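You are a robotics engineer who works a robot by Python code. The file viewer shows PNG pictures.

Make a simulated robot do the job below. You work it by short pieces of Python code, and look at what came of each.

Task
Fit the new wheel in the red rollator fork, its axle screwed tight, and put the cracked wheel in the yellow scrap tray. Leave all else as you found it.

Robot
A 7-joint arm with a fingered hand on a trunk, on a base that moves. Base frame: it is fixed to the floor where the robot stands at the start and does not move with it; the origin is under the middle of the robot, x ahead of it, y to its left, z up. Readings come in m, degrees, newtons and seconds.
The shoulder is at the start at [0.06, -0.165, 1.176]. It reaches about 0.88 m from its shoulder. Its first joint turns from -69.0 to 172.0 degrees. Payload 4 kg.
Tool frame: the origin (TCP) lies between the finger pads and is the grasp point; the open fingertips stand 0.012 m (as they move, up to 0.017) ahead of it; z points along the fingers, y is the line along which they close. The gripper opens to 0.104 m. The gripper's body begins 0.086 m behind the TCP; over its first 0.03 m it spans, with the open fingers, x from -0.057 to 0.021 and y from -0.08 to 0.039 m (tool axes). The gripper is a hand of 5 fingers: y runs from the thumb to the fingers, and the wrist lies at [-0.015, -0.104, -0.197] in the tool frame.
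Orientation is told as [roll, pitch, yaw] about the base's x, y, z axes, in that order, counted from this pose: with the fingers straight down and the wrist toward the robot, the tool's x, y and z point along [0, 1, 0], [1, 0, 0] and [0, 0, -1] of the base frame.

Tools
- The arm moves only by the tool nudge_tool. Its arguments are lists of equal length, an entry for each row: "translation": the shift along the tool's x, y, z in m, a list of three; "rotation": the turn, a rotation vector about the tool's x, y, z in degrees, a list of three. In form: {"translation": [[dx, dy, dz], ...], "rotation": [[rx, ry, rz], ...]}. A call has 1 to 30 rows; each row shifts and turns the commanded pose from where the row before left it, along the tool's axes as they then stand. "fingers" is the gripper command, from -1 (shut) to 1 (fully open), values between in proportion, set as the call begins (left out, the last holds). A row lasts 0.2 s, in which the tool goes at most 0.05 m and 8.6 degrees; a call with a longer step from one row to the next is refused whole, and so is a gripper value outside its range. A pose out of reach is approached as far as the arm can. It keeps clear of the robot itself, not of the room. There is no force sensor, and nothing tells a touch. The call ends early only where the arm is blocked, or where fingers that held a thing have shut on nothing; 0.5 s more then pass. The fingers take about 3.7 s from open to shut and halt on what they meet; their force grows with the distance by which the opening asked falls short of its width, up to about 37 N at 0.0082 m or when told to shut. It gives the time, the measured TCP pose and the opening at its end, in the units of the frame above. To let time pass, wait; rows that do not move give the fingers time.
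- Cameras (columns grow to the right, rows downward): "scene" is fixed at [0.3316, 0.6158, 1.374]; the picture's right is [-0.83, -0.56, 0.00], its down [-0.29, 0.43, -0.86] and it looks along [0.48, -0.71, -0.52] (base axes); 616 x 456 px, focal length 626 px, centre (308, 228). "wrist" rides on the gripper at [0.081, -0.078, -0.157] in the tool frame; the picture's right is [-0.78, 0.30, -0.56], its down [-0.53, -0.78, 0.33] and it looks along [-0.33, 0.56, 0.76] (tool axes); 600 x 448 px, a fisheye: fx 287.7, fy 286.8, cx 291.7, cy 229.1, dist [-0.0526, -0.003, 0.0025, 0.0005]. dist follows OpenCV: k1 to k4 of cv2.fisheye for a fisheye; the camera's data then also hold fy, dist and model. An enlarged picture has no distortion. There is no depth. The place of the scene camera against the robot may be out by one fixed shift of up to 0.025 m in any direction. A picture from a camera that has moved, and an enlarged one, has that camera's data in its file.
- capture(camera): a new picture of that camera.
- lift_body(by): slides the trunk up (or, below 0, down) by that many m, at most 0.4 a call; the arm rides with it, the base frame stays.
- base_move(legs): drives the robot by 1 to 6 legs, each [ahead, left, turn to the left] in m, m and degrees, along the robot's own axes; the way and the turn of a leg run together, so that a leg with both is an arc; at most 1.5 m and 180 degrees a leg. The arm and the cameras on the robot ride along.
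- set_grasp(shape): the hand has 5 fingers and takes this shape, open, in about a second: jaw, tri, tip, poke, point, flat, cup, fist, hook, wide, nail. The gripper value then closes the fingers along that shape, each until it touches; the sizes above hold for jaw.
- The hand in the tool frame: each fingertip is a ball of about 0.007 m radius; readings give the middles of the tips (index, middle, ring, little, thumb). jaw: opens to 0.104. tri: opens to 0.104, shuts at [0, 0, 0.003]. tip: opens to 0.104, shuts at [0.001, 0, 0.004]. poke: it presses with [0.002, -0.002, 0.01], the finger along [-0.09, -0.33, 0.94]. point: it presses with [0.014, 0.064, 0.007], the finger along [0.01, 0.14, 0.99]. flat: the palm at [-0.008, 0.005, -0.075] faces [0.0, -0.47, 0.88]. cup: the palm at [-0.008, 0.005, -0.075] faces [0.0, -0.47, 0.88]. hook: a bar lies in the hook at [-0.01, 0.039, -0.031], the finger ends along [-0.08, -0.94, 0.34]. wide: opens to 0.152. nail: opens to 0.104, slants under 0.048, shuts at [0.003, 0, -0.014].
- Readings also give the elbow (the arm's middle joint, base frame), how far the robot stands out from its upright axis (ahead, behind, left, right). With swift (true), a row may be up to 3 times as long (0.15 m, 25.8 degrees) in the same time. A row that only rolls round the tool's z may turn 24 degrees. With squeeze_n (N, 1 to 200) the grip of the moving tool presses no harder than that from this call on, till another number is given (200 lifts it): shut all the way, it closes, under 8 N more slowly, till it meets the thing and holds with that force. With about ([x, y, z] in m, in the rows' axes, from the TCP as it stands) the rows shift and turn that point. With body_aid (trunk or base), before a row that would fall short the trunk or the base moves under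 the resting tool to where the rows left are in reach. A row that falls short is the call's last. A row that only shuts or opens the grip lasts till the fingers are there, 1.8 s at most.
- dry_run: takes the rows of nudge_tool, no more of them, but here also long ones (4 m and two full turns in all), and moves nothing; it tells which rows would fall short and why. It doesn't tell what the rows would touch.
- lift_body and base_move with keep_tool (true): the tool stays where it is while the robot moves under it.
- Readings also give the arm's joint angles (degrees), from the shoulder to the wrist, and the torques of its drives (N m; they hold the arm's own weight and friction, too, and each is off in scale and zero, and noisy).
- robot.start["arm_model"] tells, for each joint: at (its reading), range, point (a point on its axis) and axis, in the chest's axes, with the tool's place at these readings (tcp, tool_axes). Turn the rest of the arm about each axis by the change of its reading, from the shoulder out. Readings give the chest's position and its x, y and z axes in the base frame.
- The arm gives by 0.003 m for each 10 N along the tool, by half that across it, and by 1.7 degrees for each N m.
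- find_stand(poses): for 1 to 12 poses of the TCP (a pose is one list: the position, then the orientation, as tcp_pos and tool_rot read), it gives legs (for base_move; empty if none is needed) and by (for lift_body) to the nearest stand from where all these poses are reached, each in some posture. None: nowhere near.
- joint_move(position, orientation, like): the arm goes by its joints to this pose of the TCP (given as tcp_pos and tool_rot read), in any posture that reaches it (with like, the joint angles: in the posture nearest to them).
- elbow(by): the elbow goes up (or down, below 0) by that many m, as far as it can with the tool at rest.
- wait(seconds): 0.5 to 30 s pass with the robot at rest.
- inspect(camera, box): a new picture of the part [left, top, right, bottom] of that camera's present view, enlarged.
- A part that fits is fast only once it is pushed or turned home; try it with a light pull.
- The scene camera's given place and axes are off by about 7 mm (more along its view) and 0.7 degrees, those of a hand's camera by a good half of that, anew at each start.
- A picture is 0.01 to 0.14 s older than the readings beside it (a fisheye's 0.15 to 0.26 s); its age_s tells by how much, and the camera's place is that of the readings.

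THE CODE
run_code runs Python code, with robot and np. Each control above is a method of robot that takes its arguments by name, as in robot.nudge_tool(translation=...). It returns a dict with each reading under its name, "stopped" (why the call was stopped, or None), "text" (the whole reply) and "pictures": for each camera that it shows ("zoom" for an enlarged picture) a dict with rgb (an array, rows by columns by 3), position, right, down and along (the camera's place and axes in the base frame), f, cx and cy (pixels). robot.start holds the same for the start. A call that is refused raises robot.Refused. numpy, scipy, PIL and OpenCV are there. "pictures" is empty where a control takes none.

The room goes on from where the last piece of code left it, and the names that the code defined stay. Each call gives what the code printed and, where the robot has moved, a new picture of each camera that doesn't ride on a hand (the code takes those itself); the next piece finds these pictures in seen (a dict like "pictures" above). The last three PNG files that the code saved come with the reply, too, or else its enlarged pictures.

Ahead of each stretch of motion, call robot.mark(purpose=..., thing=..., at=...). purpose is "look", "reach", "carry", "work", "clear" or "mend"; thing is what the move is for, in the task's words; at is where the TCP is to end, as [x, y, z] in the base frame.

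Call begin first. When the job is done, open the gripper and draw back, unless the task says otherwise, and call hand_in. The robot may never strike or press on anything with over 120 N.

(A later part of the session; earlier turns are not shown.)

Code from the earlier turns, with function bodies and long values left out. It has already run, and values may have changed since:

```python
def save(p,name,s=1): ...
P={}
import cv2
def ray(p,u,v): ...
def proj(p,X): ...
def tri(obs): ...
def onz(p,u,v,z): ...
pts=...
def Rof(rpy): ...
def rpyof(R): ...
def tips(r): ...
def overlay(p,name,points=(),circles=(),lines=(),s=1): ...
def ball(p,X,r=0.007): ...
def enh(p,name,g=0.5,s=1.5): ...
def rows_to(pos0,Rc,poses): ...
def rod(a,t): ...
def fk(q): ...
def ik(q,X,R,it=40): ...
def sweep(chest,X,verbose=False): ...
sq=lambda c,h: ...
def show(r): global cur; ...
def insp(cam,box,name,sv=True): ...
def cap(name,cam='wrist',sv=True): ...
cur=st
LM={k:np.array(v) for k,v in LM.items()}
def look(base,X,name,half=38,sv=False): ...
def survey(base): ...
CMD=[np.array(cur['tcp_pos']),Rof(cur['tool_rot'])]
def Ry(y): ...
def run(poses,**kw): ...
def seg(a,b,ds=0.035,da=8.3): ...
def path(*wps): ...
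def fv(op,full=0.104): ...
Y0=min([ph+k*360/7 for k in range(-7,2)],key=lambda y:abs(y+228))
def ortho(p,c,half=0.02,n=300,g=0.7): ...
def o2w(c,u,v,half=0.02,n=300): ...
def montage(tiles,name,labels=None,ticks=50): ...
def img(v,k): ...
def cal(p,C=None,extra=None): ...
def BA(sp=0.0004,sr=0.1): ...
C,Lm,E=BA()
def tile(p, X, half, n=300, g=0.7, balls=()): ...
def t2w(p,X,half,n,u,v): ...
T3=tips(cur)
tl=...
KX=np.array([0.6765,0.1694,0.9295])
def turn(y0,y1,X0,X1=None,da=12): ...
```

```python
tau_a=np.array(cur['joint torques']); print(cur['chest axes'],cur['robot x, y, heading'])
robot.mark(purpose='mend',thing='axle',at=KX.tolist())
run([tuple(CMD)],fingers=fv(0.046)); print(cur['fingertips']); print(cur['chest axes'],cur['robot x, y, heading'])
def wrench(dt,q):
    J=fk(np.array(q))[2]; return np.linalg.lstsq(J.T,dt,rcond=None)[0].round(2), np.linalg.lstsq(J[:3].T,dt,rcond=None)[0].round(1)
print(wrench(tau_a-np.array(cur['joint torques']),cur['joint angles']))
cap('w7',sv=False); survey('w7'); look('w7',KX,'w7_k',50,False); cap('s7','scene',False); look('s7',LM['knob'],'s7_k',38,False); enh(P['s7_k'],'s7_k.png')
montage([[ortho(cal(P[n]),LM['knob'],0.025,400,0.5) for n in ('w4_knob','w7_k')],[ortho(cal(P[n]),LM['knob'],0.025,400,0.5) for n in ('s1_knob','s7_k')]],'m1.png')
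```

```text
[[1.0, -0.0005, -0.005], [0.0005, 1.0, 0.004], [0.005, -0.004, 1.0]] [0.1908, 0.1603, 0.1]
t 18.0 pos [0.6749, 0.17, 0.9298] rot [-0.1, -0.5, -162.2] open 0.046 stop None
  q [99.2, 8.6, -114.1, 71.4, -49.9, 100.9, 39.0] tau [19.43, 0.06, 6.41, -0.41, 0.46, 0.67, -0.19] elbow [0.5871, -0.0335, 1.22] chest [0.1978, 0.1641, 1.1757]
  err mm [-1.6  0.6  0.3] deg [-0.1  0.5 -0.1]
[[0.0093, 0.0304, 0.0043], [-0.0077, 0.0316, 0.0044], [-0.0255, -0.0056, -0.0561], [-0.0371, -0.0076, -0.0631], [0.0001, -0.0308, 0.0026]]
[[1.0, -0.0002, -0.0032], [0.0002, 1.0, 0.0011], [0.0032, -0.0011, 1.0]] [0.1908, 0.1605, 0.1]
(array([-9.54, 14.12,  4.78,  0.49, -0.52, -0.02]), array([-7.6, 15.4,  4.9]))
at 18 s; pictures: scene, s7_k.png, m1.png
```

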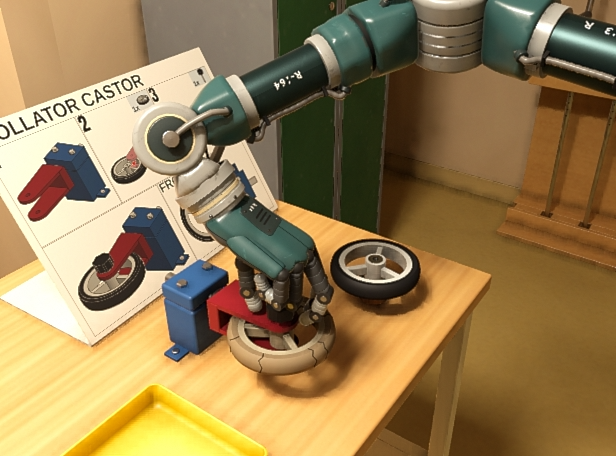

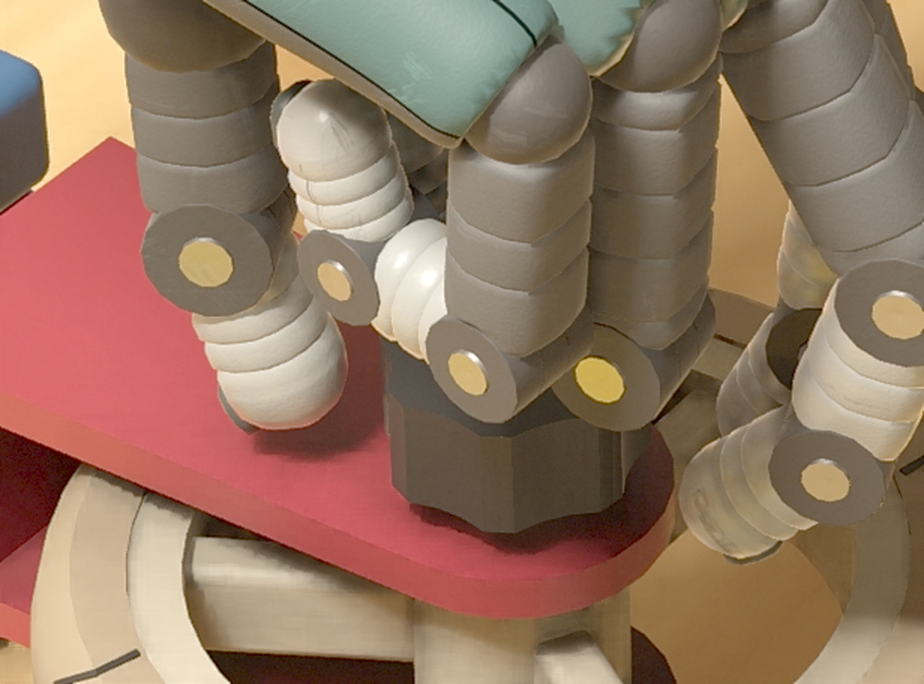

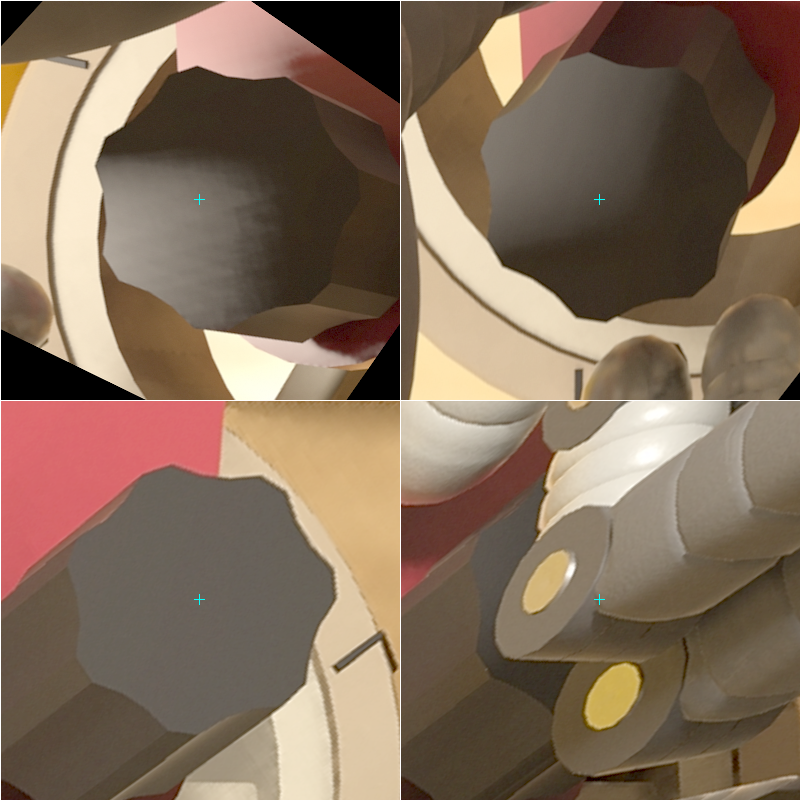

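```python
Xc=LM['knob']+[0,0,-0.012]
tl=[tile(cal(P[n]),Xc,0.025,420,0.45) for n in ('s1_knob','s6_k','s7_k')]
def edges(a): 
    g=cv2.GaussianBlur(a.astype(np.float32),(0,0),1.5); return np.sqrt((cv2.Sobel(g,-1,1,0)**2+cv2.Sobel(g,-1,0,1)**2).sum(2))
def cmp(a,b,k=5): 
    ea,eb=np.clip(edges(a)*k,0,255).astype(np.uint8),np.clip(edges(b)*k,0,255).astype(np.uint8); return np.dstack([ea,eb,eb])
montage([tl,[cmp(tl[0],tl[0]),cmp(tl[0],tl[1]),cmp(tl[0],tl[2])]],'m1.png')
VW2=['w3','w4','w6','w7']
ks=['knob','fkR','fkL','boltR','boltL','newhole']
montage([[ortho(cal(P[img(v,k)]),LM[k],0.025,250) for v in VW2] for k in ks[:3]],'m2.png')
montage([[ortho(cal(P[img(v,k)]),LM[k],0.025,250) for v in VW2] for k in ks[3:]],'m3.png')
for v in ('w3','w4','w5','w6','w7'):
    p=P[v];R=Rof(p['rot']); print(R.T@(p['position']-p['tcp']),R.T@p['along'])
```

```text
[ 0.08065757 -0.07802175 -0.15728348] [-0.33434238  0.55695792  0.76026664]
[ 0.0807054  -0.07755225 -0.15745938] [-0.33274295  0.55544589  0.76212042]
[ 0.08163408 -0.07786053 -0.15791601] [-0.3331629   0.5564583   0.76114168]
[ 0.08123461 -0.0769696  -0.1577419 ] [-0.33522965  0.55618978  0.76050085]
[ 0.08151665 -0.07771664 -0.15702668] [-0.33347523  0.55300537  0.76343805]
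at 18 s; pictures: m1.png, m2.png, m3.png
```

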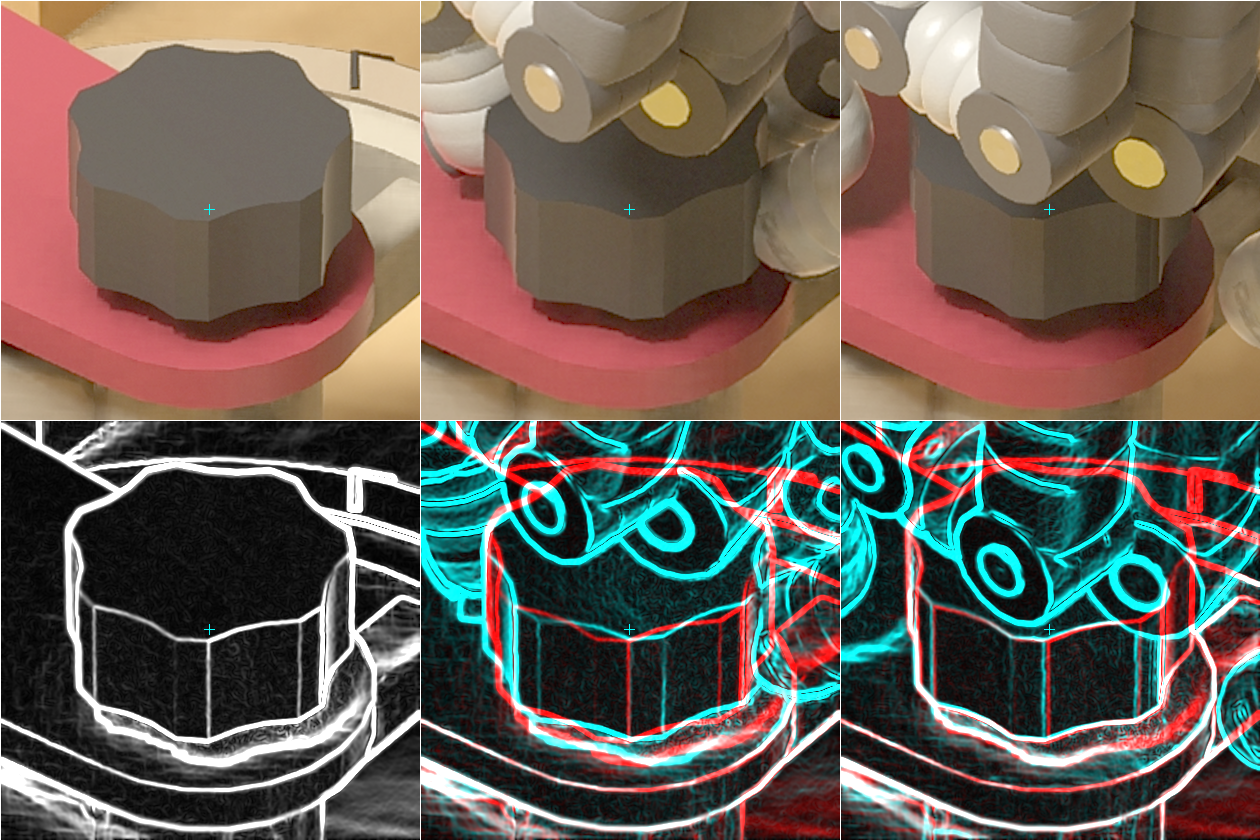

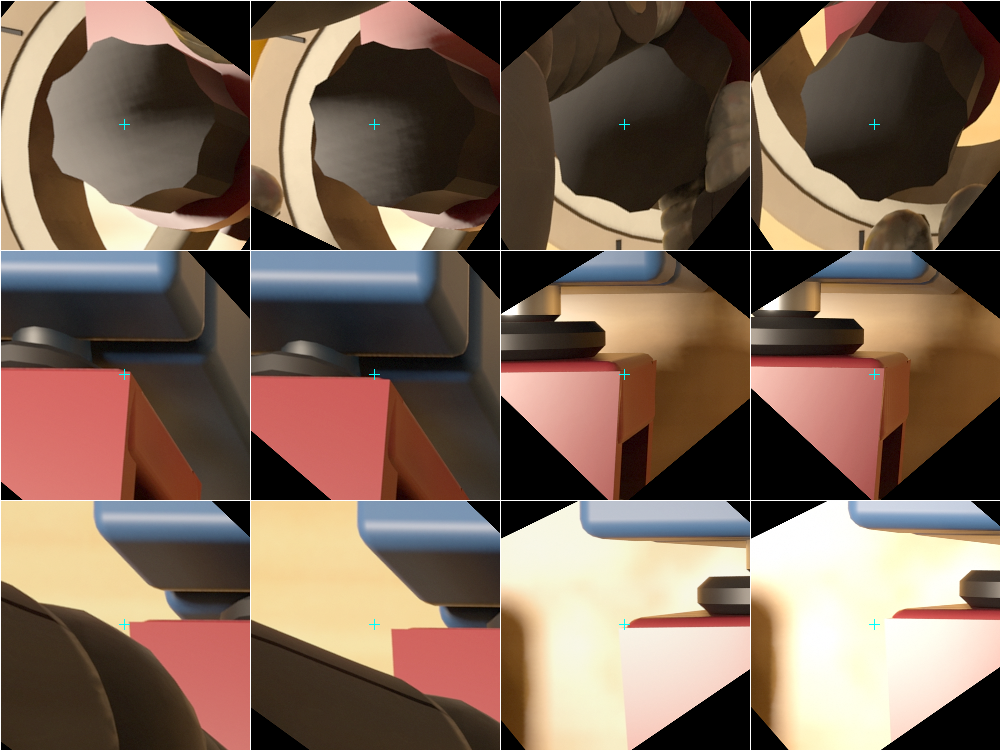

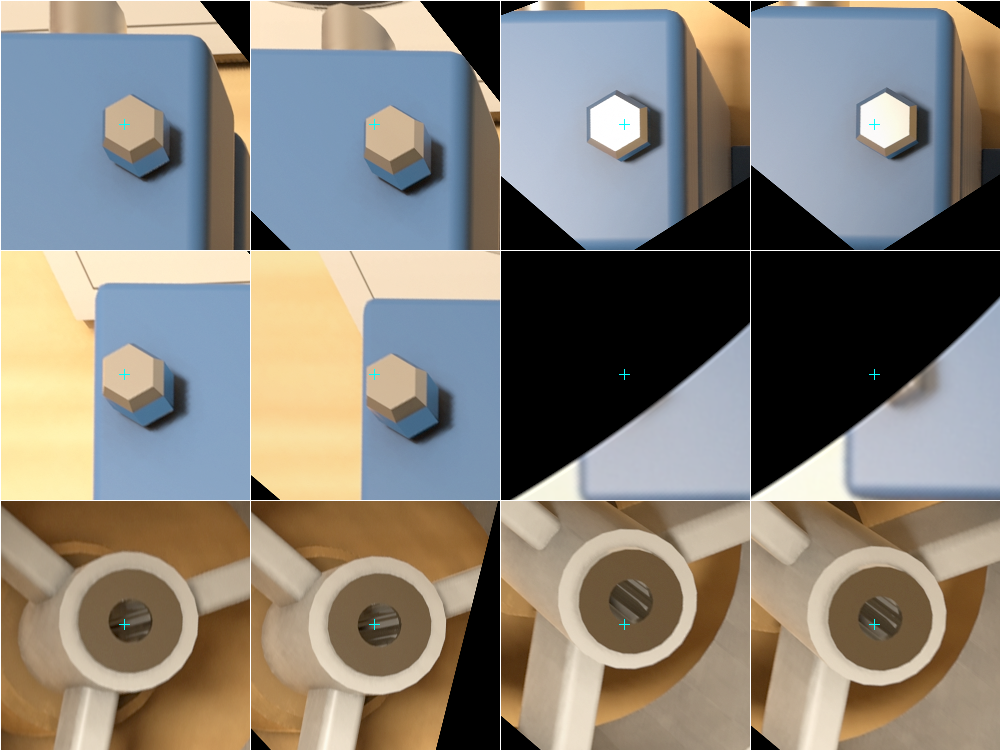

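```python
import time
cap('w8',sv=False); survey('w8'); print(P['w8']['position'],P['w7']['position'],P['w7_knob']['position'],P['w7_fkR']['position'],P['w8']['along'],P['w7']['along'],P['w8']['age_s'])
print([ (n,P[n]['position']) for n in P if n.startswith('w4')])
print([ (n,P[n]['position']) for n in P if n.startswith('w1')])
ks=['knob','fkR','boltR','newhole']
montage([[ortho(cal(P[img(v,k)]),LM[k],0.025,250) for k in ks] for v in ('w7','w8')],'m2.png')
z=robot.capture(camera='wrist'); print({k:v for k,v in z.items() if k!='pictures'})
```

```text
[0.7752 0.1163 1.086 ] [0.7752 0.1163 1.086 ] [0.7752 0.1163 1.086 ] [0.7752 0.1163 1.086 ] [-0.6352  0.1477 -0.758 ] [-0.6352  0.1477 -0.758 ] 0.22
[('w4', array([0.6463, 0.061 , 1.0862])), ('w4_fkR', array([0.6463, 0.061 , 1.0862])), ('w4_fkL', array([0.6463, 0.061 , 1.0862])), ('w4_boltR', array([0.6463, 0.061 , 1.0862])), ('w4_boltL', array([0.6463, 0.061 , 1.0862])), ('w4_newhole', array([0.6463, 0.061 , 1.0862])), ('w4_knob', array([0.6463, 0.061 , 1.0862])), ('w4_cardL', array([0.6463, 0.061 , 1.0862])), ('w4_footL', array([0.6463, 0.061 , 1.0862]))]
[('w1', array([0.6396, 0.2529, 1.1782])), ('w1_fkR', array([0.6396, 0.2529, 1.1782])), ('w1_fkL', array([0.6396, 0.2529, 1.1782])), ('w1_boltR', array([0.6396, 0.2529, 1.1782])), ('w1_boltL', array([0.6396, 0.2529, 1.1782])), ('w1_hole', array([0.6396, 0.2529, 1.1782])), ('w1_bnear', array([0.6396, 0.2529, 1.1782])), ('w1_newhole', array([0.6396, 0.2529, 1.1782])), ('w1_knob', array([0.6396, 0.2529, 1.1782])), ('w1_cardL', array([0.6396, 0.2529, 1.1782])), ('w1_cardR', array([0.6396, 0.2529, 1.1782])), ('w1_cardTR', array([0.6396, 0.2529, 1.1782])), ('w1_footL', array([0.6396, 0.2529, 1.1782])), ('w1_wheel', array([0.6396, 0.2529, 1.1782])), ('w1_new', array([0.6396, 0.2529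, 1.1782])), ('w1_card1', array([0.6396, 0.2529, 1.1782]))]
{'stopped': None, 'text': 'taken', 'taken': ''}
at 18 s; pictures: m2.png
```

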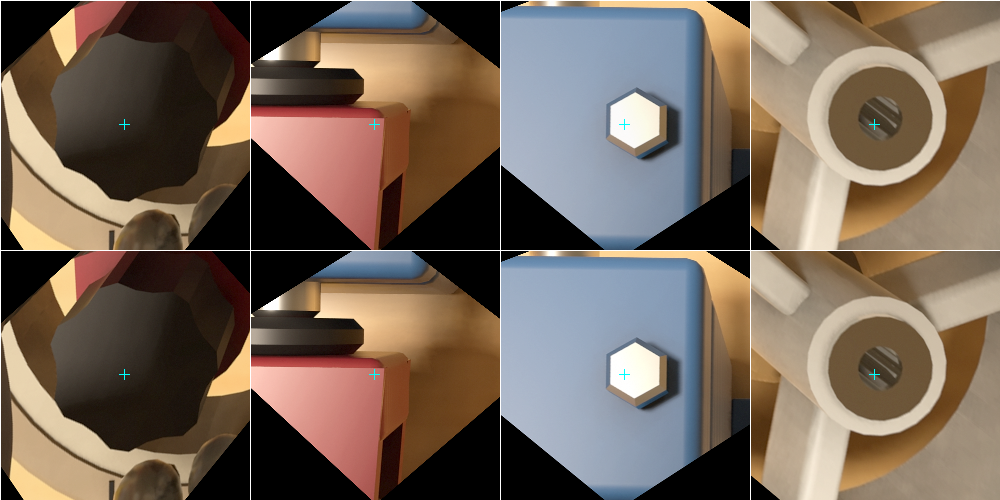

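```python
robot.mark(purpose='work',thing='axle',at=KX.tolist())
KC=KX+[0.0008,0,0.0008]
run(turn(Y0+77,-188.7,KX,KC,da=14))
run([tuple(CMD)],fingers=-1,squeeze_n=10); print(cur['fingertips'])
run(turn(-188.7,-70,KC,KC+[0,0,0.0005],da=10)); print(cur['fingertips'])
cap('w9',sv=False); look('w9',KX,'w9_k',60,True); cap('s9','scene',False); look('s9',LM['knob'],'s9_k',38,False)
tl=[tile(cal(P[n]),Xc,0.025,420,0.45) for n in ('s1_knob','s9_k')]
montage([[tl[1],cmp(*tl),ortho(cal(P['w9_k']),LM['knob'],0.03,420,0.5)]],'m1.png')
```

```text
t 18.9 pos [0.6763, 0.1703, 0.932] rot [0.0, -0.3, 171.2] open 0.046 stop None
  q [98.7, 14.7, -113.2, 73.1, -42.7, 91.4, 58.6] tau [19.68, 0.56, 7.43, 0.3, 0.54, 0.51, -0.27] elbow [0.584, -0.0706, 1.2181] chest [0.1985, 0.1631, 1.1752]
  err mm [-1.   0.9  1.7] deg [ 0.   0.3 -0.1]
t 20.6 pos [0.6768, 0.1698, 0.9316] rot [-0.3, -0.2, 171.3] open 0.0268 stop None
  q [98.7, 14.9, -113.1, 73.4, -42.8, 91.2, 58.5] tau [19.77, 0.04, 7.08, 0.97, 1.02, 0.59, -0.17] elbow [0.5841, -0.0723, 1.218] chest [0.1989, 0.1633, 1.1751]
  err mm [-0.5  0.4  1.3] deg [ 0.3  0.2 -0. ]
[[0.0086, 0.0197, 0.0039], [-0.0095, 0.0196, 0.0039], [-0.0255, -0.0078, -0.0597], [-0.0356, -0.0072, -0.0654], [-0.0004, -0.022, 0.0035]]
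t 23.5 pos [0.6753, 0.1685, 0.9295] rot [-0.2, -0.3, -70.1] open 0.0269 stop None
  q [107.5, 6.4, -117.5, 99.5, -90.0, 97.5, -22.0] tau [16.82, -0.77, 7.24, -0.46, -0.23, -0.01, -0.31] elbow [0.58, -0.0208, 1.2701] chest [0.1979, 0.1629, 1.1755]
  err mm [-2.  -0.9 -1.3] deg [-0.4  0.1 -0.1]
[[0.0086, 0.0197, 0.0039], [-0.0076, 0.0198, 0.0039], [-0.0252, -0.0039, -0.0662], [-0.0367, -0.0059, -0.0701], [-0.0005, -0.0198, 0.002]]
at 23 s; pictures: scene, w9_k.png, m1.png
```

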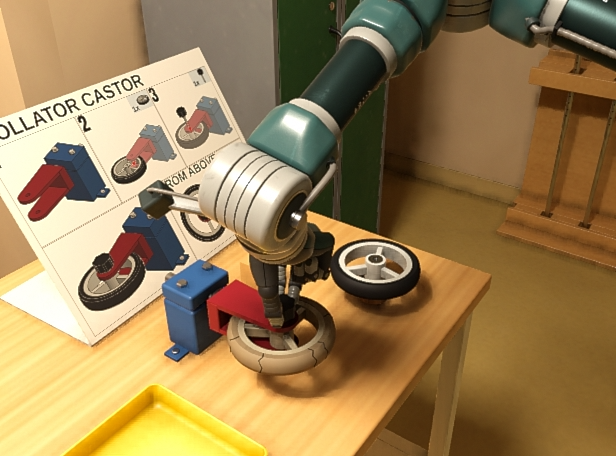

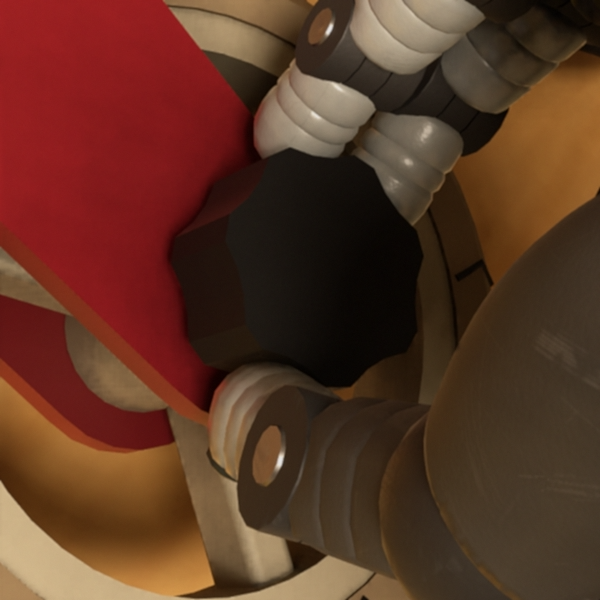

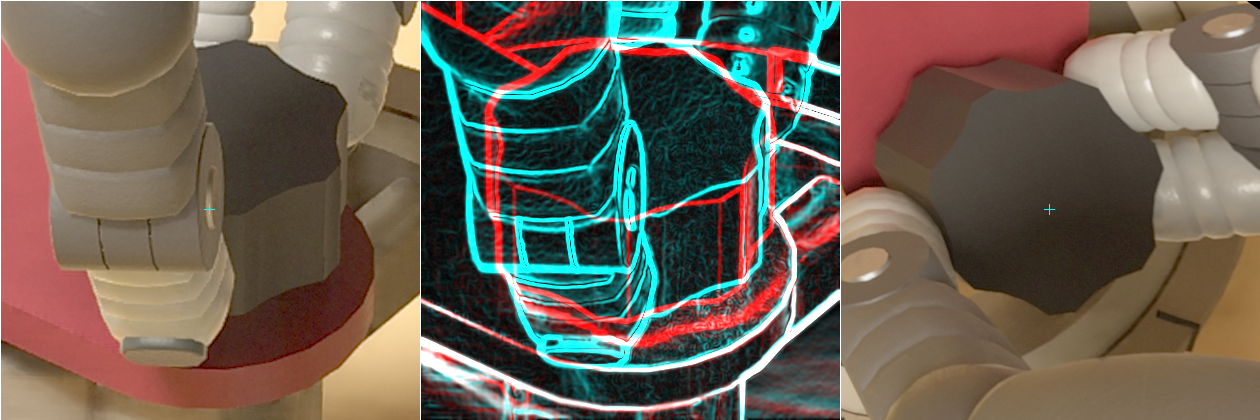

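```python
run(turn(-70,55,KC+[0,0,0.0005],KC+[0,0,0.0012],da=12)); print(cur['fingertips'])
def knobview(i,X=None):
    X=Xc if X is None else X
    cap(f'w{i}',sv=False); look(f'w{i}',np.array(cur['tcp_pos']),f'w{i}_k',55); cap(f's{i}','scene',False); look(f's{i}',X,f's{i}_k',38)
    tl=[tile(cal(P[n]),X,0.025,420,0.45) for n in ('s1_knob',f's{i}_k')]
    montage([[tl[1],cmp(*tl),ortho(cal(P[f'w{i}_k']),LM['knob'],0.03,420,0.5)]],f'k{i}.png')
knobview(10)
```

```text
t 26.0 pos [0.6773, 0.1684, 0.931] rot [-0.3, 0.2, 55.1] open 0.0261 stop None
  q [114.5, 35.3, -128.3, 116.4, -104.4, 27.3, -145.6] tau [15.88, -1.42, 8.77, 1.89, 0.35, -1.59, -0.22] elbow [0.5174, -0.1851, 1.285] chest [0.1987, 0.1617, 1.1762]
  err mm [ 0.  -1.  -0.5] deg [-0.3 -0.1  0.1]
[[0.0086, 0.0197, 0.0039], [-0.0091, 0.0192, 0.0038], [-0.0252, -0.0039, -0.0662], [-0.0367, -0.0059, -0.0701], [0.0007, -0.0218, 0.003]]
at 26 s; pictures: scene, k10.png
```

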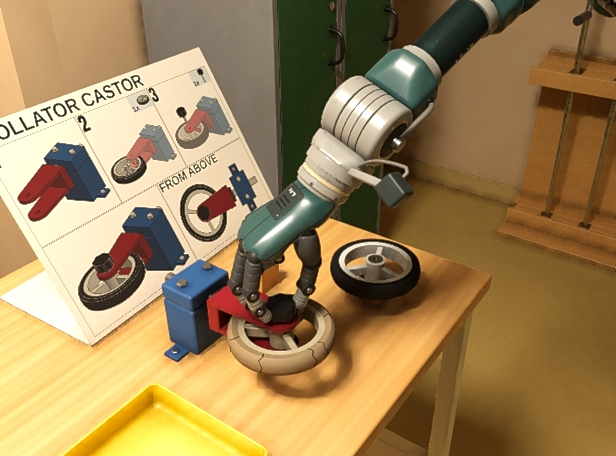

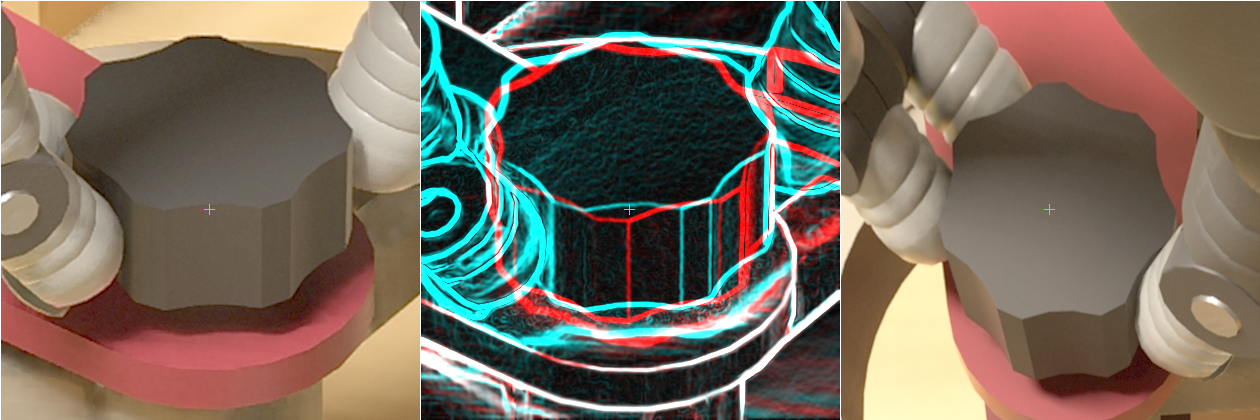

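```python
from scipy.ndimage import map_coordinates
from scipy.optimize import minimize
LOB=360/7
def knob_outline(ph,R=0.017):
    pts=[]
    for k in range(7):
        for a,r in ((-7,1),(0,0.993),(7,1),(16.3,0.935),(LOB/2,0.915),(LOB-16.3,0.935)):
            t=np.radians(ph+k*LOB+a); pts.append([R*r*np.cos(t),R*r*np.sin(t),0])
    pts=np.array(pts); nx=np.roll(pts,-1,0)
    return np.vstack([pts*(1-s)+nx*s for s in (0,.33,.67)])
def edgemap(p,sig=1.5,g=0.45,cl=25):
    a=(255*(p['rgb']/255.)**g).astype(np.float32); a=cv2.GaussianBlur(a,(0,0),sig)
    e=np.sqrt((cv2.Sobel(a,-1,1,0)**2+cv2.Sobel(a,-1,0,1)**2).sum(2)); return np.log1p(e/cl*3)
def fit_knob_scene(p,z0=None,zr=(-0.001,0.012)):
    q=cal(p); e=edgemap(p); lat=np.array(q['right'])*[1,1,0]; c=LM['knob']
    def sc(x):
        uv=proj(q,c+[0,0,x[1]/1000]+lat*x[2]/1000+knob_outline(x[0])); return -map_coordinates(e,[uv[:,1],uv[:,0]],order=1).mean()
    best=min(([ph,z,l] for ph in np.arange(0,LOB,2.5) for z in np.arange(zr[0]*1000,zr[1]*1000,0.35) for l in (-0.4,0,0.4)),key=sc)
    s=minimize(sc,best,method='Nelder-Mead',options=dict(initial_simplex=np.array(best)+np.vstack([np.zeros(3),np.diag([1,.2,.2])])))
    return s.x.round(2),round(-s.fun,2)
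for n in ('s1_knob','s9_k','s10_k'): print(n,fit_knob_scene(P[n]))
def dry(poses):
    tr,ro=rows_to(CMD[0],CMD[1],poses); t=robot.dry_run(translation=tr,rotation=ro)['text'].split('\n')[0]; return t
YAW=55.
def unscrew(i,ph,dz,yend=55,pull=0.0018):
    global YAW
    ys=min([ph+k*LOB for k in range(-8,2)],key=lambda y:abs(y+240))
    A=KC+[0,0,dz]; B=A+[0,0,0.00125*(yend-ys)/360+pull]
    t=dry(turn(YAW,ys,CMD[0],A,da=23)+turn(ys,yend,A,B,da=23)); print(t); assert t.startswith('every')
    run([tuple(CMD)],fingers=fv(0.048))
    run(turn(YAW,ys,CMD[0],A,da=20))
    run([tuple(CMD)],fingers=-1,squeeze_n=10); print(cur['fingertips'])
    run(turn(ys,yend,A,B,da=13)); print(cur['fingertips']); YAW=yend
    knobview(i); f=fit_knob_scene(P[f's{i}_k']); print('stroke',round(yend-ys),'knob',f); return f[0]
f=fit_knob_scene(P['s10_k'])[0]
f=unscrew(11,f[0],f[1]/1000)
```

```text
s1_knob (array([18.8 ,  0.09, -0.16]), np.float64(2.69))
s9_k (array([32.12,  0.74, -0.4 ]), np.float64(2.04))
s10_k (array([ 1.19,  1.13, -0.18]), np.float64(2.75))
every row is in reach
t 27.7 pos [0.6767, 0.1676, 0.9317] rot [0.0, 0.1, 55.0] open 0.0467 stop None
  q [114.3, 35.4, -128.3, 116.3, -104.0, 27.1, -145.8] tau [15.62, -0.9, 7.96, 0.51, -0.19, -0.72, -0.17] elbow [0.5196, -0.1841, 1.2839] chest [0.1968, 0.1629, 1.176]
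  err mm [-0.6 -1.8  0.2] deg [-0.1  0.1 -0. ]
t 31.5 pos [0.6763, 0.1694, 0.9295] rot [0.1, -0.1, 103.6] open 0.0468 stop None
  q [103.6, 33.9, -116.8, 97.2, -45.5, 47.5, 116.4] tau [17.6, -0.38, 8.34, 0.68, 0.38, -0.36, -0.34] elbow [0.5385, -0.1761, 1.2377] chest [0.1968, 0.1628, 1.1759]
  err mm [-1.   0.  -1.9] deg [ 0.1  0.1 -0.4]
t 33.2 pos [0.6764, 0.1685, 0.9308] rot [0.0, -0.1, 103.9] open 0.0261 stop None
  q [103.6, 34.0, -116.8, 97.3, -45.6, 47.5, 116.1] tau [18.29, -1.83, 9.44, -0.01, 0.64, -0.77, -0.21] elbow [0.5385, -0.1761, 1.2377] chest [0.1972, 0.1625, 1.1759]
  err mm [-0.9 -0.9 -0.6] deg [ 0.1  0.  -0.1]
[[0.0094, 0.019, 0.0034], [-0.0089, 0.0194, 0.0037], [-0.0242, -0.0075, -0.0606], [-0.0356, -0.0075, -0.0672], [0.0001, -0.0222, 0.0029]]
t 38.5 pos [0.6762, 0.1695, 0.9317] rot [0.2, 0.1, 55.1] open 0.0247 stop None
  q [114.2, 35.5, -127.9, 116.3, -103.6, 27.4, -146.3] tau [18.26, -0.51, 9.09, -1.15, -0.41, -1.2, -0.27] elbow [0.5182, -0.1854, 1.2838] chest [0.1971, 0.163, 1.1764]
  err mm [-1.1  0.1 -2.6] deg [0.  0.2 0.1]
[[0.0094, 0.019, 0.0034], [-0.0089, 0.0194, 0.0037], [-0.0252, -0.0039, -0.0667], [-0.0371, -0.0049, -0.0699], [0.0001, -0.0222, 0.0029]]
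stroke 311 knob (array([ 3.09,  2.21, -0.18]), np.float64(2.77))
at 38 s; pictures: scene, k11.png
```

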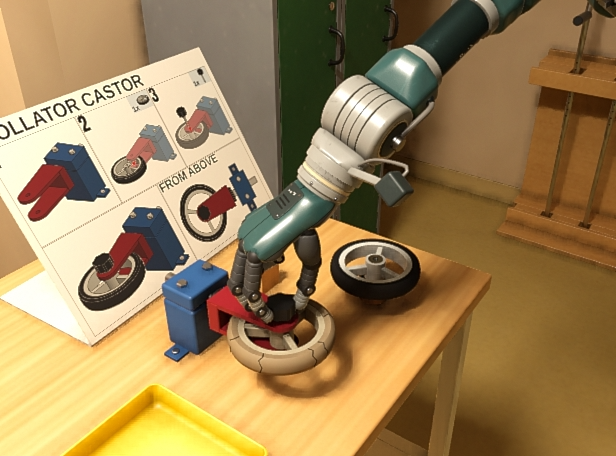

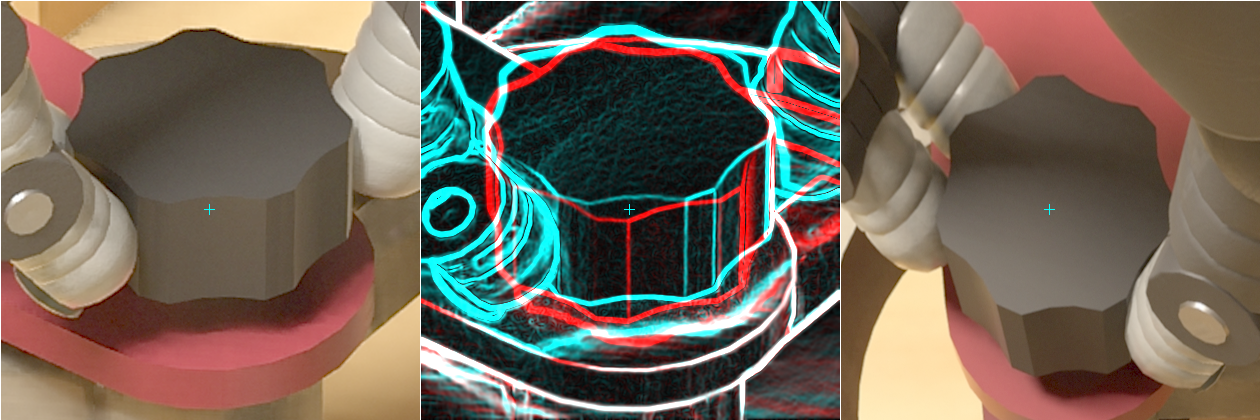

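```python
f=unscrew(12,f[0],f[1]/1000)
```

```text
every row is in reach
t 40.2 pos [0.6765, 0.1693, 0.9318] rot [0.0, 0.1, 55.0] open 0.0478 stop None
  q [114.3, 35.5, -127.9, 116.1, -103.2, 27.3, -146.6] tau [15.68, -1.41, 7.49, 0.21, -0.17, -0.72, -0.3] elbow [0.52, -0.1841, 1.2819] chest [0.1968, 0.1629, 1.1765]
  err mm [-0.8 -0.1 -2.5] deg [-0.1  0.1 -0. ]
t 44.0 pos [0.6761, 0.1702, 0.9329] rot [0.2, -0.3, 105.8] open 0.0478 stop None
  q [103.4, 33.4, -116.6, 96.1, -44.3, 49.1, 113.7] tau [17.99, -0.38, 8.36, 0.47, 0.37, -0.41, -0.23] elbow [0.5424, -0.1738, 1.2363] chest [0.1972, 0.163, 1.1762]
  err mm [-1.2  0.8  0.4] deg [ 0.2  0.3 -0.1]
t 45.6 pos [0.6756, 0.1692, 0.9335] rot [-0.1, -0.3, 106.0] open 0.0254 stop None
  q [103.4, 33.6, -116.5, 96.3, -44.4, 49.1, 113.4] tau [17.04, -1.14, 8.39, 0.45, 0.56, -0.46, -0.15] elbow [0.5415, -0.172, 1.2352] chest [0.1976, 0.1629, 1.1762]
  err mm [-1.7 -0.2  1. ] deg [ 0.3 -0.   0.1]
[[0.0087, 0.019, 0.0034], [-0.0081, 0.0193, 0.0038], [-0.0249, -0.0066, -0.0598], [-0.0355, -0.0085, -0.0664], [0.0002, -0.0233, 0.0035]]
t 50.9 pos [0.6761, 0.1688, 0.9339] rot [-0.3, 0.0, 55.0] open 0.0249 stop None
  q [114.7, 35.5, -128.1, 116.6, -104.2, 27.4, -145.6] tau [16.8, -0.79, 9.13, 0.34, -0.24, -0.99, -0.37] elbow [0.5168, -0.1847, 1.2824] chest [0.1975, 0.164, 1.1763]
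  err mm [-1.2 -0.6 -1.5] deg [-0.2 -0.2 -0. ]
[[0.0087, 0.019, 0.0034], [-0.0081, 0.0193, 0.0038], [-0.0249, -0.004, -0.0658], [-0.0364, -0.0062, -0.0707], [0.0002, -0.0218, 0.0027]]
stroke 309 knob (array([ 3.86,  3.23, -0.22]), np.float64(2.88))
at 51 s; pictures: scene, k12.png
```

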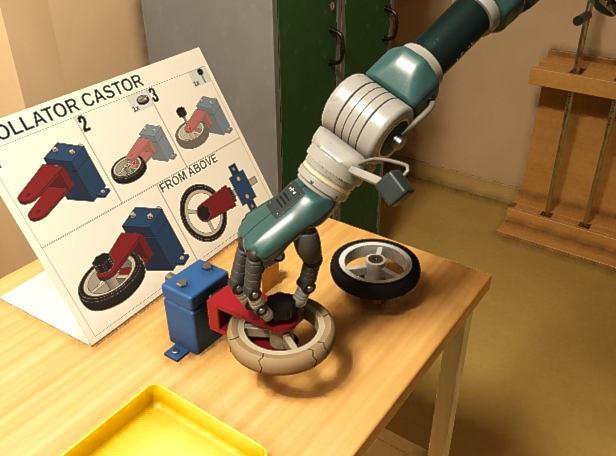

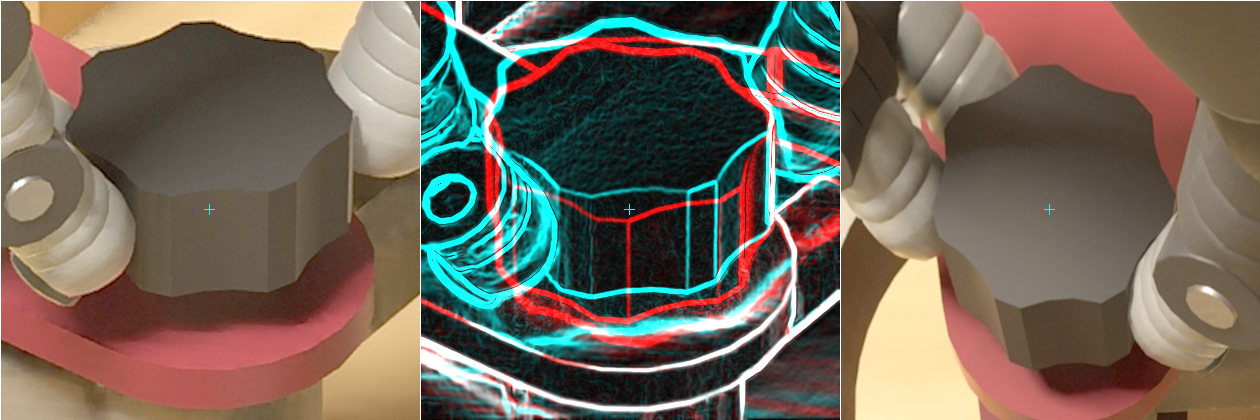

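```python
f=unscrew(13,f[0],f[1]/1000)
```

```text
every row is in reach
t 52.6 pos [0.6761, 0.1686, 0.9345] rot [-0.1, 0.0, 54.9] open 0.0484 stop None
  q [114.9, 35.5, -128.2, 116.5, -103.5, 27.3, -146.1] tau [15.33, -1.27, 7.66, -0.48, -0.21, -0.68, -0.23] elbow [0.5168, -0.1847, 1.2824] chest [0.1971, 0.1626, 1.1766]
  err mm [-1.2 -0.8 -0.9] deg [-0.1 -0.1 -0.1]
t 56.4 pos [0.6761, 0.1697, 0.9329] rot [0.4, -0.2, 106.3] open 0.0484 stop None
  q [104.2, 32.9, -117.3, 95.7, -43.0, 49.5, 112.6] tau [18.02, -0.42, 8.1, 1.05, 0.41, -0.37, -0.26] elbow [0.5426, -0.1694, 1.2384] chest [0.1979, 0.162, 1.1742]
  err mm [-1.2  0.3 -0.6] deg [ 0.1  0.4 -0.4]
t 58.1 pos [0.6758, 0.1694, 0.9325] rot [0.2, -0.2, 106.7] open 0.0256 stop None
  q [104.1, 33.1, -117.3, 95.9, -43.1, 49.5, 112.2] tau [17.42, -0.88, 8.01, -0.06, 0.51, -0.25, -0.2] elbow [0.5415, -0.1752, 1.2391] chest [0.1983, 0.1624, 1.1741]
  err mm [-1.5  0.  -1. ] deg [ 0.1  0.2 -0. ]
[[0.0088, 0.0195, 0.0036], [-0.009, 0.0196, 0.0039], [-0.0246, -0.0075, -0.0608], [-0.0356, -0.0078, -0.0657], [-0.0015, -0.023, 0.0032]]
t 63.3 pos [0.676, 0.1697, 0.9349] rot [-0.1, 0.2, 55.2] open 0.0251 stop None
  q [114.7, 35.5, -128.0, 116.5, -103.1, 27.4, -146.8] tau [16.82, 0.37, 8.04, -0.59, -0.14, -0.8, -0.31] elbow [0.5198, -0.1849, 1.285] chest [0.1978, 0.1634, 1.1762]
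  err mm [-1.3  0.3 -1.5] deg [-0.2  0.   0.2]
[[0.0088, 0.0195, 0.0036], [-0.009, 0.0196, 0.0039], [-0.0253, -0.0048, -0.0659], [-0.0373, -0.0054, -0.0706], [-0.0019, -0.0231, 0.0021]]
stroke 308 knob (array([ 1.82,  4.31, -0.19]), np.float64(2.88))
at 63 s; pictures: scene, k13.png
```

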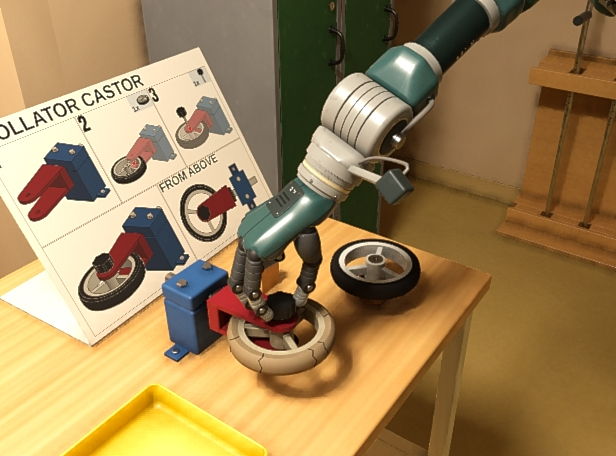

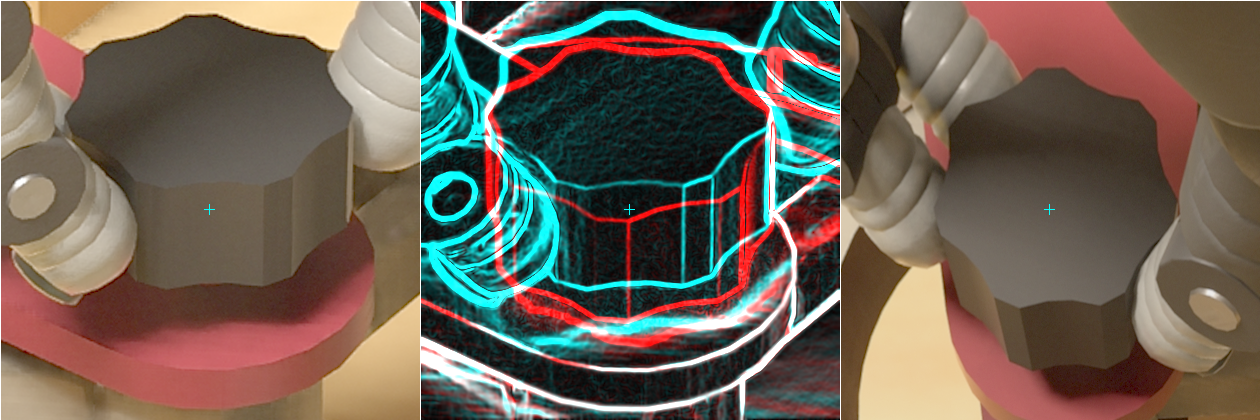

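```python
Xc=LM['knob']+[0,0,-0.007]
f=unscrew(14,f[0],f[1]/1000,pull=0.0025)
```

```text
every row is in reach
t 65.0 pos [0.6758, 0.1689, 0.9357] rot [0.1, 0.1, 55.0] open 0.0476 stop None
  q [114.8, 35.5, -127.9, 116.4, -102.7, 27.4, -146.8] tau [15.75, -0.58, 7.5, 0.35, -0.17, -0.74, -0.22] elbow [0.5184, -0.1866, 1.2833] chest [0.1974, 0.1623, 1.1762]
  err mm [-1.5 -0.5 -0.7] deg [-0.   0.1 -0. ]
t 68.8 pos [0.6772, 0.1693, 0.9333] rot [0.3, 0.1, 104.5] open 0.0476 stop None
  q [105.3, 32.9, -118.7, 96.5, -42.8, 47.6, 114.2] tau [17.76, -0.6, 8.0, 0.11, 0.34, -0.39, -0.29] elbow [0.5381, -0.1728, 1.2423] chest [0.1974, 0.1622, 1.1763]
  err mm [-0.1 -0.1 -1.3] deg [-0.2  0.3 -0.2]
t 70.5 pos [0.6767, 0.1699, 0.9321] rot [0.1, 0.0, 104.6] open 0.027 stop None
  q [105.2, 33.0, -118.7, 96.7, -43.0, 47.5, 114.0] tau [18.14, -1.36, 8.05, -0.17, 0.51, -0.41, -0.19] elbow [0.5381, -0.1728, 1.2423] chest [0.1978, 0.1623, 1.1763]
  err mm [-0.6  0.5 -2.5] deg [-0.   0.1 -0.1]
[[0.009, 0.0184, 0.004], [-0.0093, 0.0183, 0.0037], [-0.0242, -0.0068, -0.0607], [-0.0353, -0.0081, -0.0658], [-0.0003, -0.0234, 0.0034]]
t 75.8 pos [0.6762, 0.1695, 0.9363] rot [0.0, 0.1, 55.4] open 0.0279 stop None
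  q [115.6, 35.2, -128.8, 116.5, -102.3, 26.7, -147.0] tau [16.16, -1.53, 7.19, -0.42, -0.08, -0.65, -0.19] elbow [0.5193, -0.1847, 1.2884] chest [0.1974, 0.1625, 1.1765]
  err mm [-1.1  0.1 -1.9] deg [-0.1  0.1  0.4]
[[0.009, 0.0184, 0.004], [-0.0093, 0.0183, 0.0037], [-0.025, -0.0044, -0.0653], [-0.0372, -0.0056, -0.0706], [-0.0014, -0.0229, 0.0037]]
stroke 310 knob (array([5.38, 7.79, 0.62]), np.float64(2.91))
at 76 s; pictures: scene, k14.png
```

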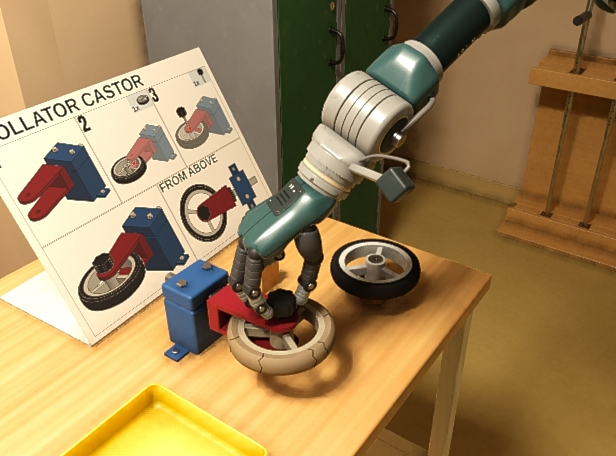

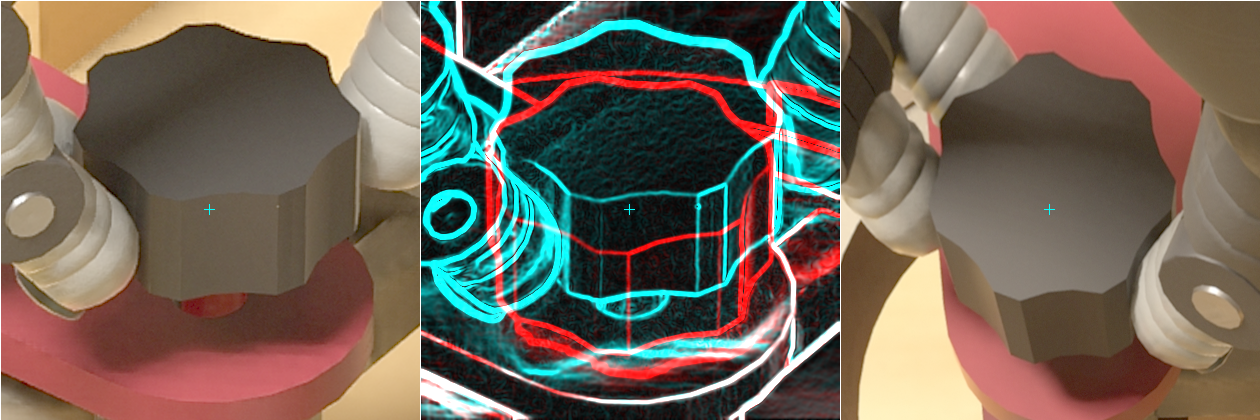

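```python
robot.mark(purpose='carry',thing='axle',at=[0.8155,0.0377,0.90])
A=CMD[0]+[0.0006,0.0004,0.004]; B=A+[0,0,0.058]
run(path((A,Ry(55)),(B,Ry(55),0.008),(B,Ry(55))))
print(cur['fingertips'])
cap('w15'); look('w15',[0.6765,0.1694,0.96],'w15_k',60,True); cap('s15','scene',False); look('s15',[0.6765,0.1694,0.955],'s15_k',55,True); survey('w15'); look('s15',[0.6765,0.1694,0.92],'s15_h',38,True);look('w15',[0.6765,0.1694,0.92],'w15_h',30,True);
```

```text
t 78.0 pos [0.6769, 0.1703, 0.9977] rot [0.1, 0.2, 55.1] open 0.0274 stop None
  q [121.6, 36.8, -124.2, 116.4, -87.6, 32.4, -156.5] tau [15.2, -0.96, 8.17, -1.42, -0.06, -0.67, -0.33] elbow [0.5028, -0.1939, 1.3142] chest [0.1973, 0.1623, 1.1765]
  err mm [-1.   0.5 -2.5] deg [-0.1  0.2  0.1]
[[0.009, 0.0184, 0.004], [-0.0093, 0.0183, 0.0037], [-0.025, -0.0044, -0.0653], [-0.0372, -0.0056, -0.0706], [-0.0002, -0.0234, 0.0025]]
at 78 s; pictures: scene, s15_k.png, s15_h.png, w15_h.png
```

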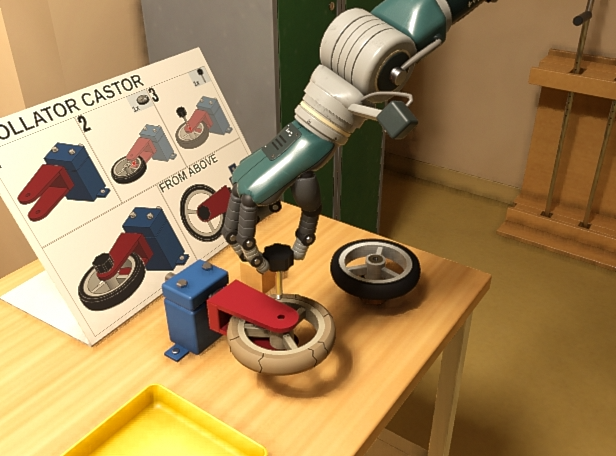

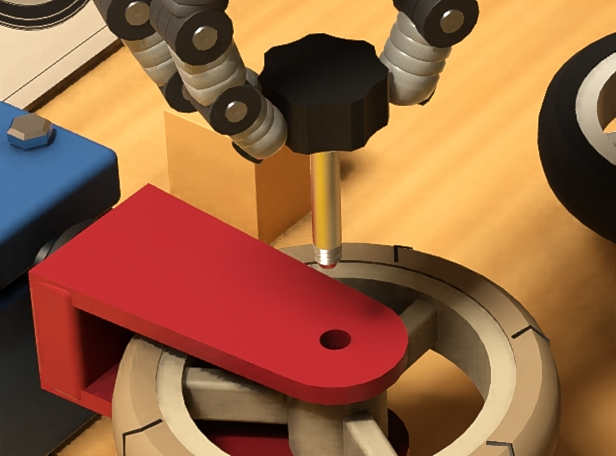

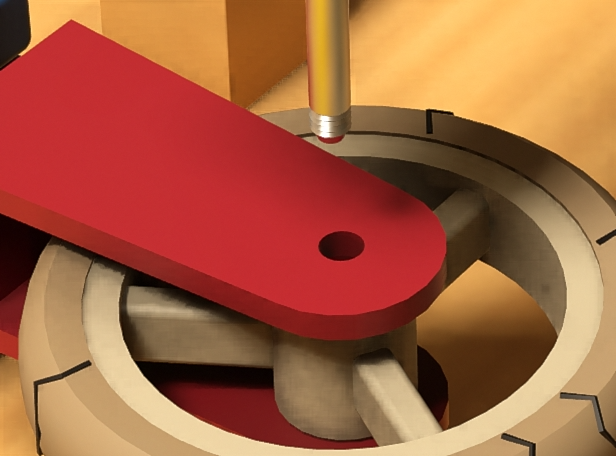

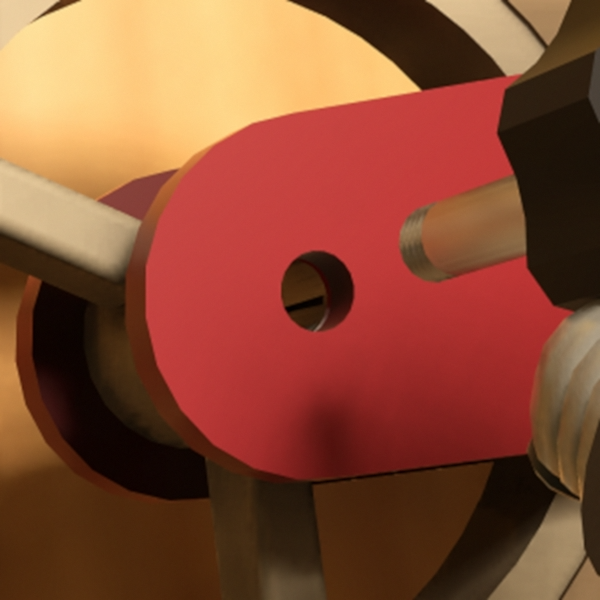

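```python
def anchored(p,X,uv):
    q=cal(p); o,d=ray(q,*uv); w=X-o; q['position']=q['position']+(w-d*(w@d)); print('  anchor shift mm',((w-d*(w@d))*1000).round(1)); return q
FH=onz(cal(P['s15_h']),341,246,0.9173); print('fork hole (scene)',FH,'wrist',onz(cal(P['w15_h']),317.5,291,0.9173))
print('hole dia',np.linalg.norm(onz(cal(P['s15_h']),318,246,0.9173)-onz(cal(P['s15_h']),364,246,0.9173)))
qw=anchored(P['w15_h'],FH,(317.5,291)); qs=cal(P['s15_h'])
TIP,e=tri([(qs,331,125),(qw,432,245)]); print('tip',TIP,e,'rel cmd',TIP-CMD[0])
print(fit_knob_scene(P['s15_k'],zr=(0.062,0.078)))
print('block',[tri([(cal(P[a[0]]),a[1],a[2]),(cal(P[b[0]],extra=E['w0']),b[1],b[2])]) for a,b in (pts[k] for k in ('b_near','b_right','b_near_bot','b_right_bot'))])
BH=LM['hole']
for y in (55,30,0):
    print(y,dry(path((CMD[0]+[0.03,-0.07,0],Ry((55+y)/2)),(BH+[0,0,0.075],Ry(y)),(BH+[0,0,0.02],Ry(y)))))
enh(P['w15_k'],'w15_k.png',0.6,1)
```

```text
fork hole (scene) [0.67661018 0.1696304  0.9173    ] wrist [0.67726052 0.1685175  0.9173    ]
hole dia 0.008769273668337234
  anchor shift mm [-0.6  1.1 -0.2]
tip [0.67666109 0.17065005 0.94648705] [0.0005, 0.0005] rel cmd [-0.00123891  0.00085005 -0.05370046]
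(array([ 3.98, 69.39, -1.17]), np.float64(3.1))
block [(array([0.79378679, 0.05778759, 0.87125473]), [0.0003, 0.0003]), (array([0.79581354, 0.01787999, 0.86903432]), [0.0002, 0.0002]), (array([0.7953061 , 0.05729996, 0.82739204]), [0.0013, 0.0013]), (array([0.79620955, 0.01742215, 0.82452553]), [0.0002, 0.0002])]
55 would fall short: row 3, 4, 5, 6, 7 (row 3: joint 7 at its end (1 is at the shoulder); short by 0.012 m and 0.0 degrees; another posture of the arm reaches the last pose; with body_aid the robot looks for a place from which the rows are in reach)
30 every row is in reach
0 every row is in reach
at 78 s; pictures: scene, w15_k.png
```

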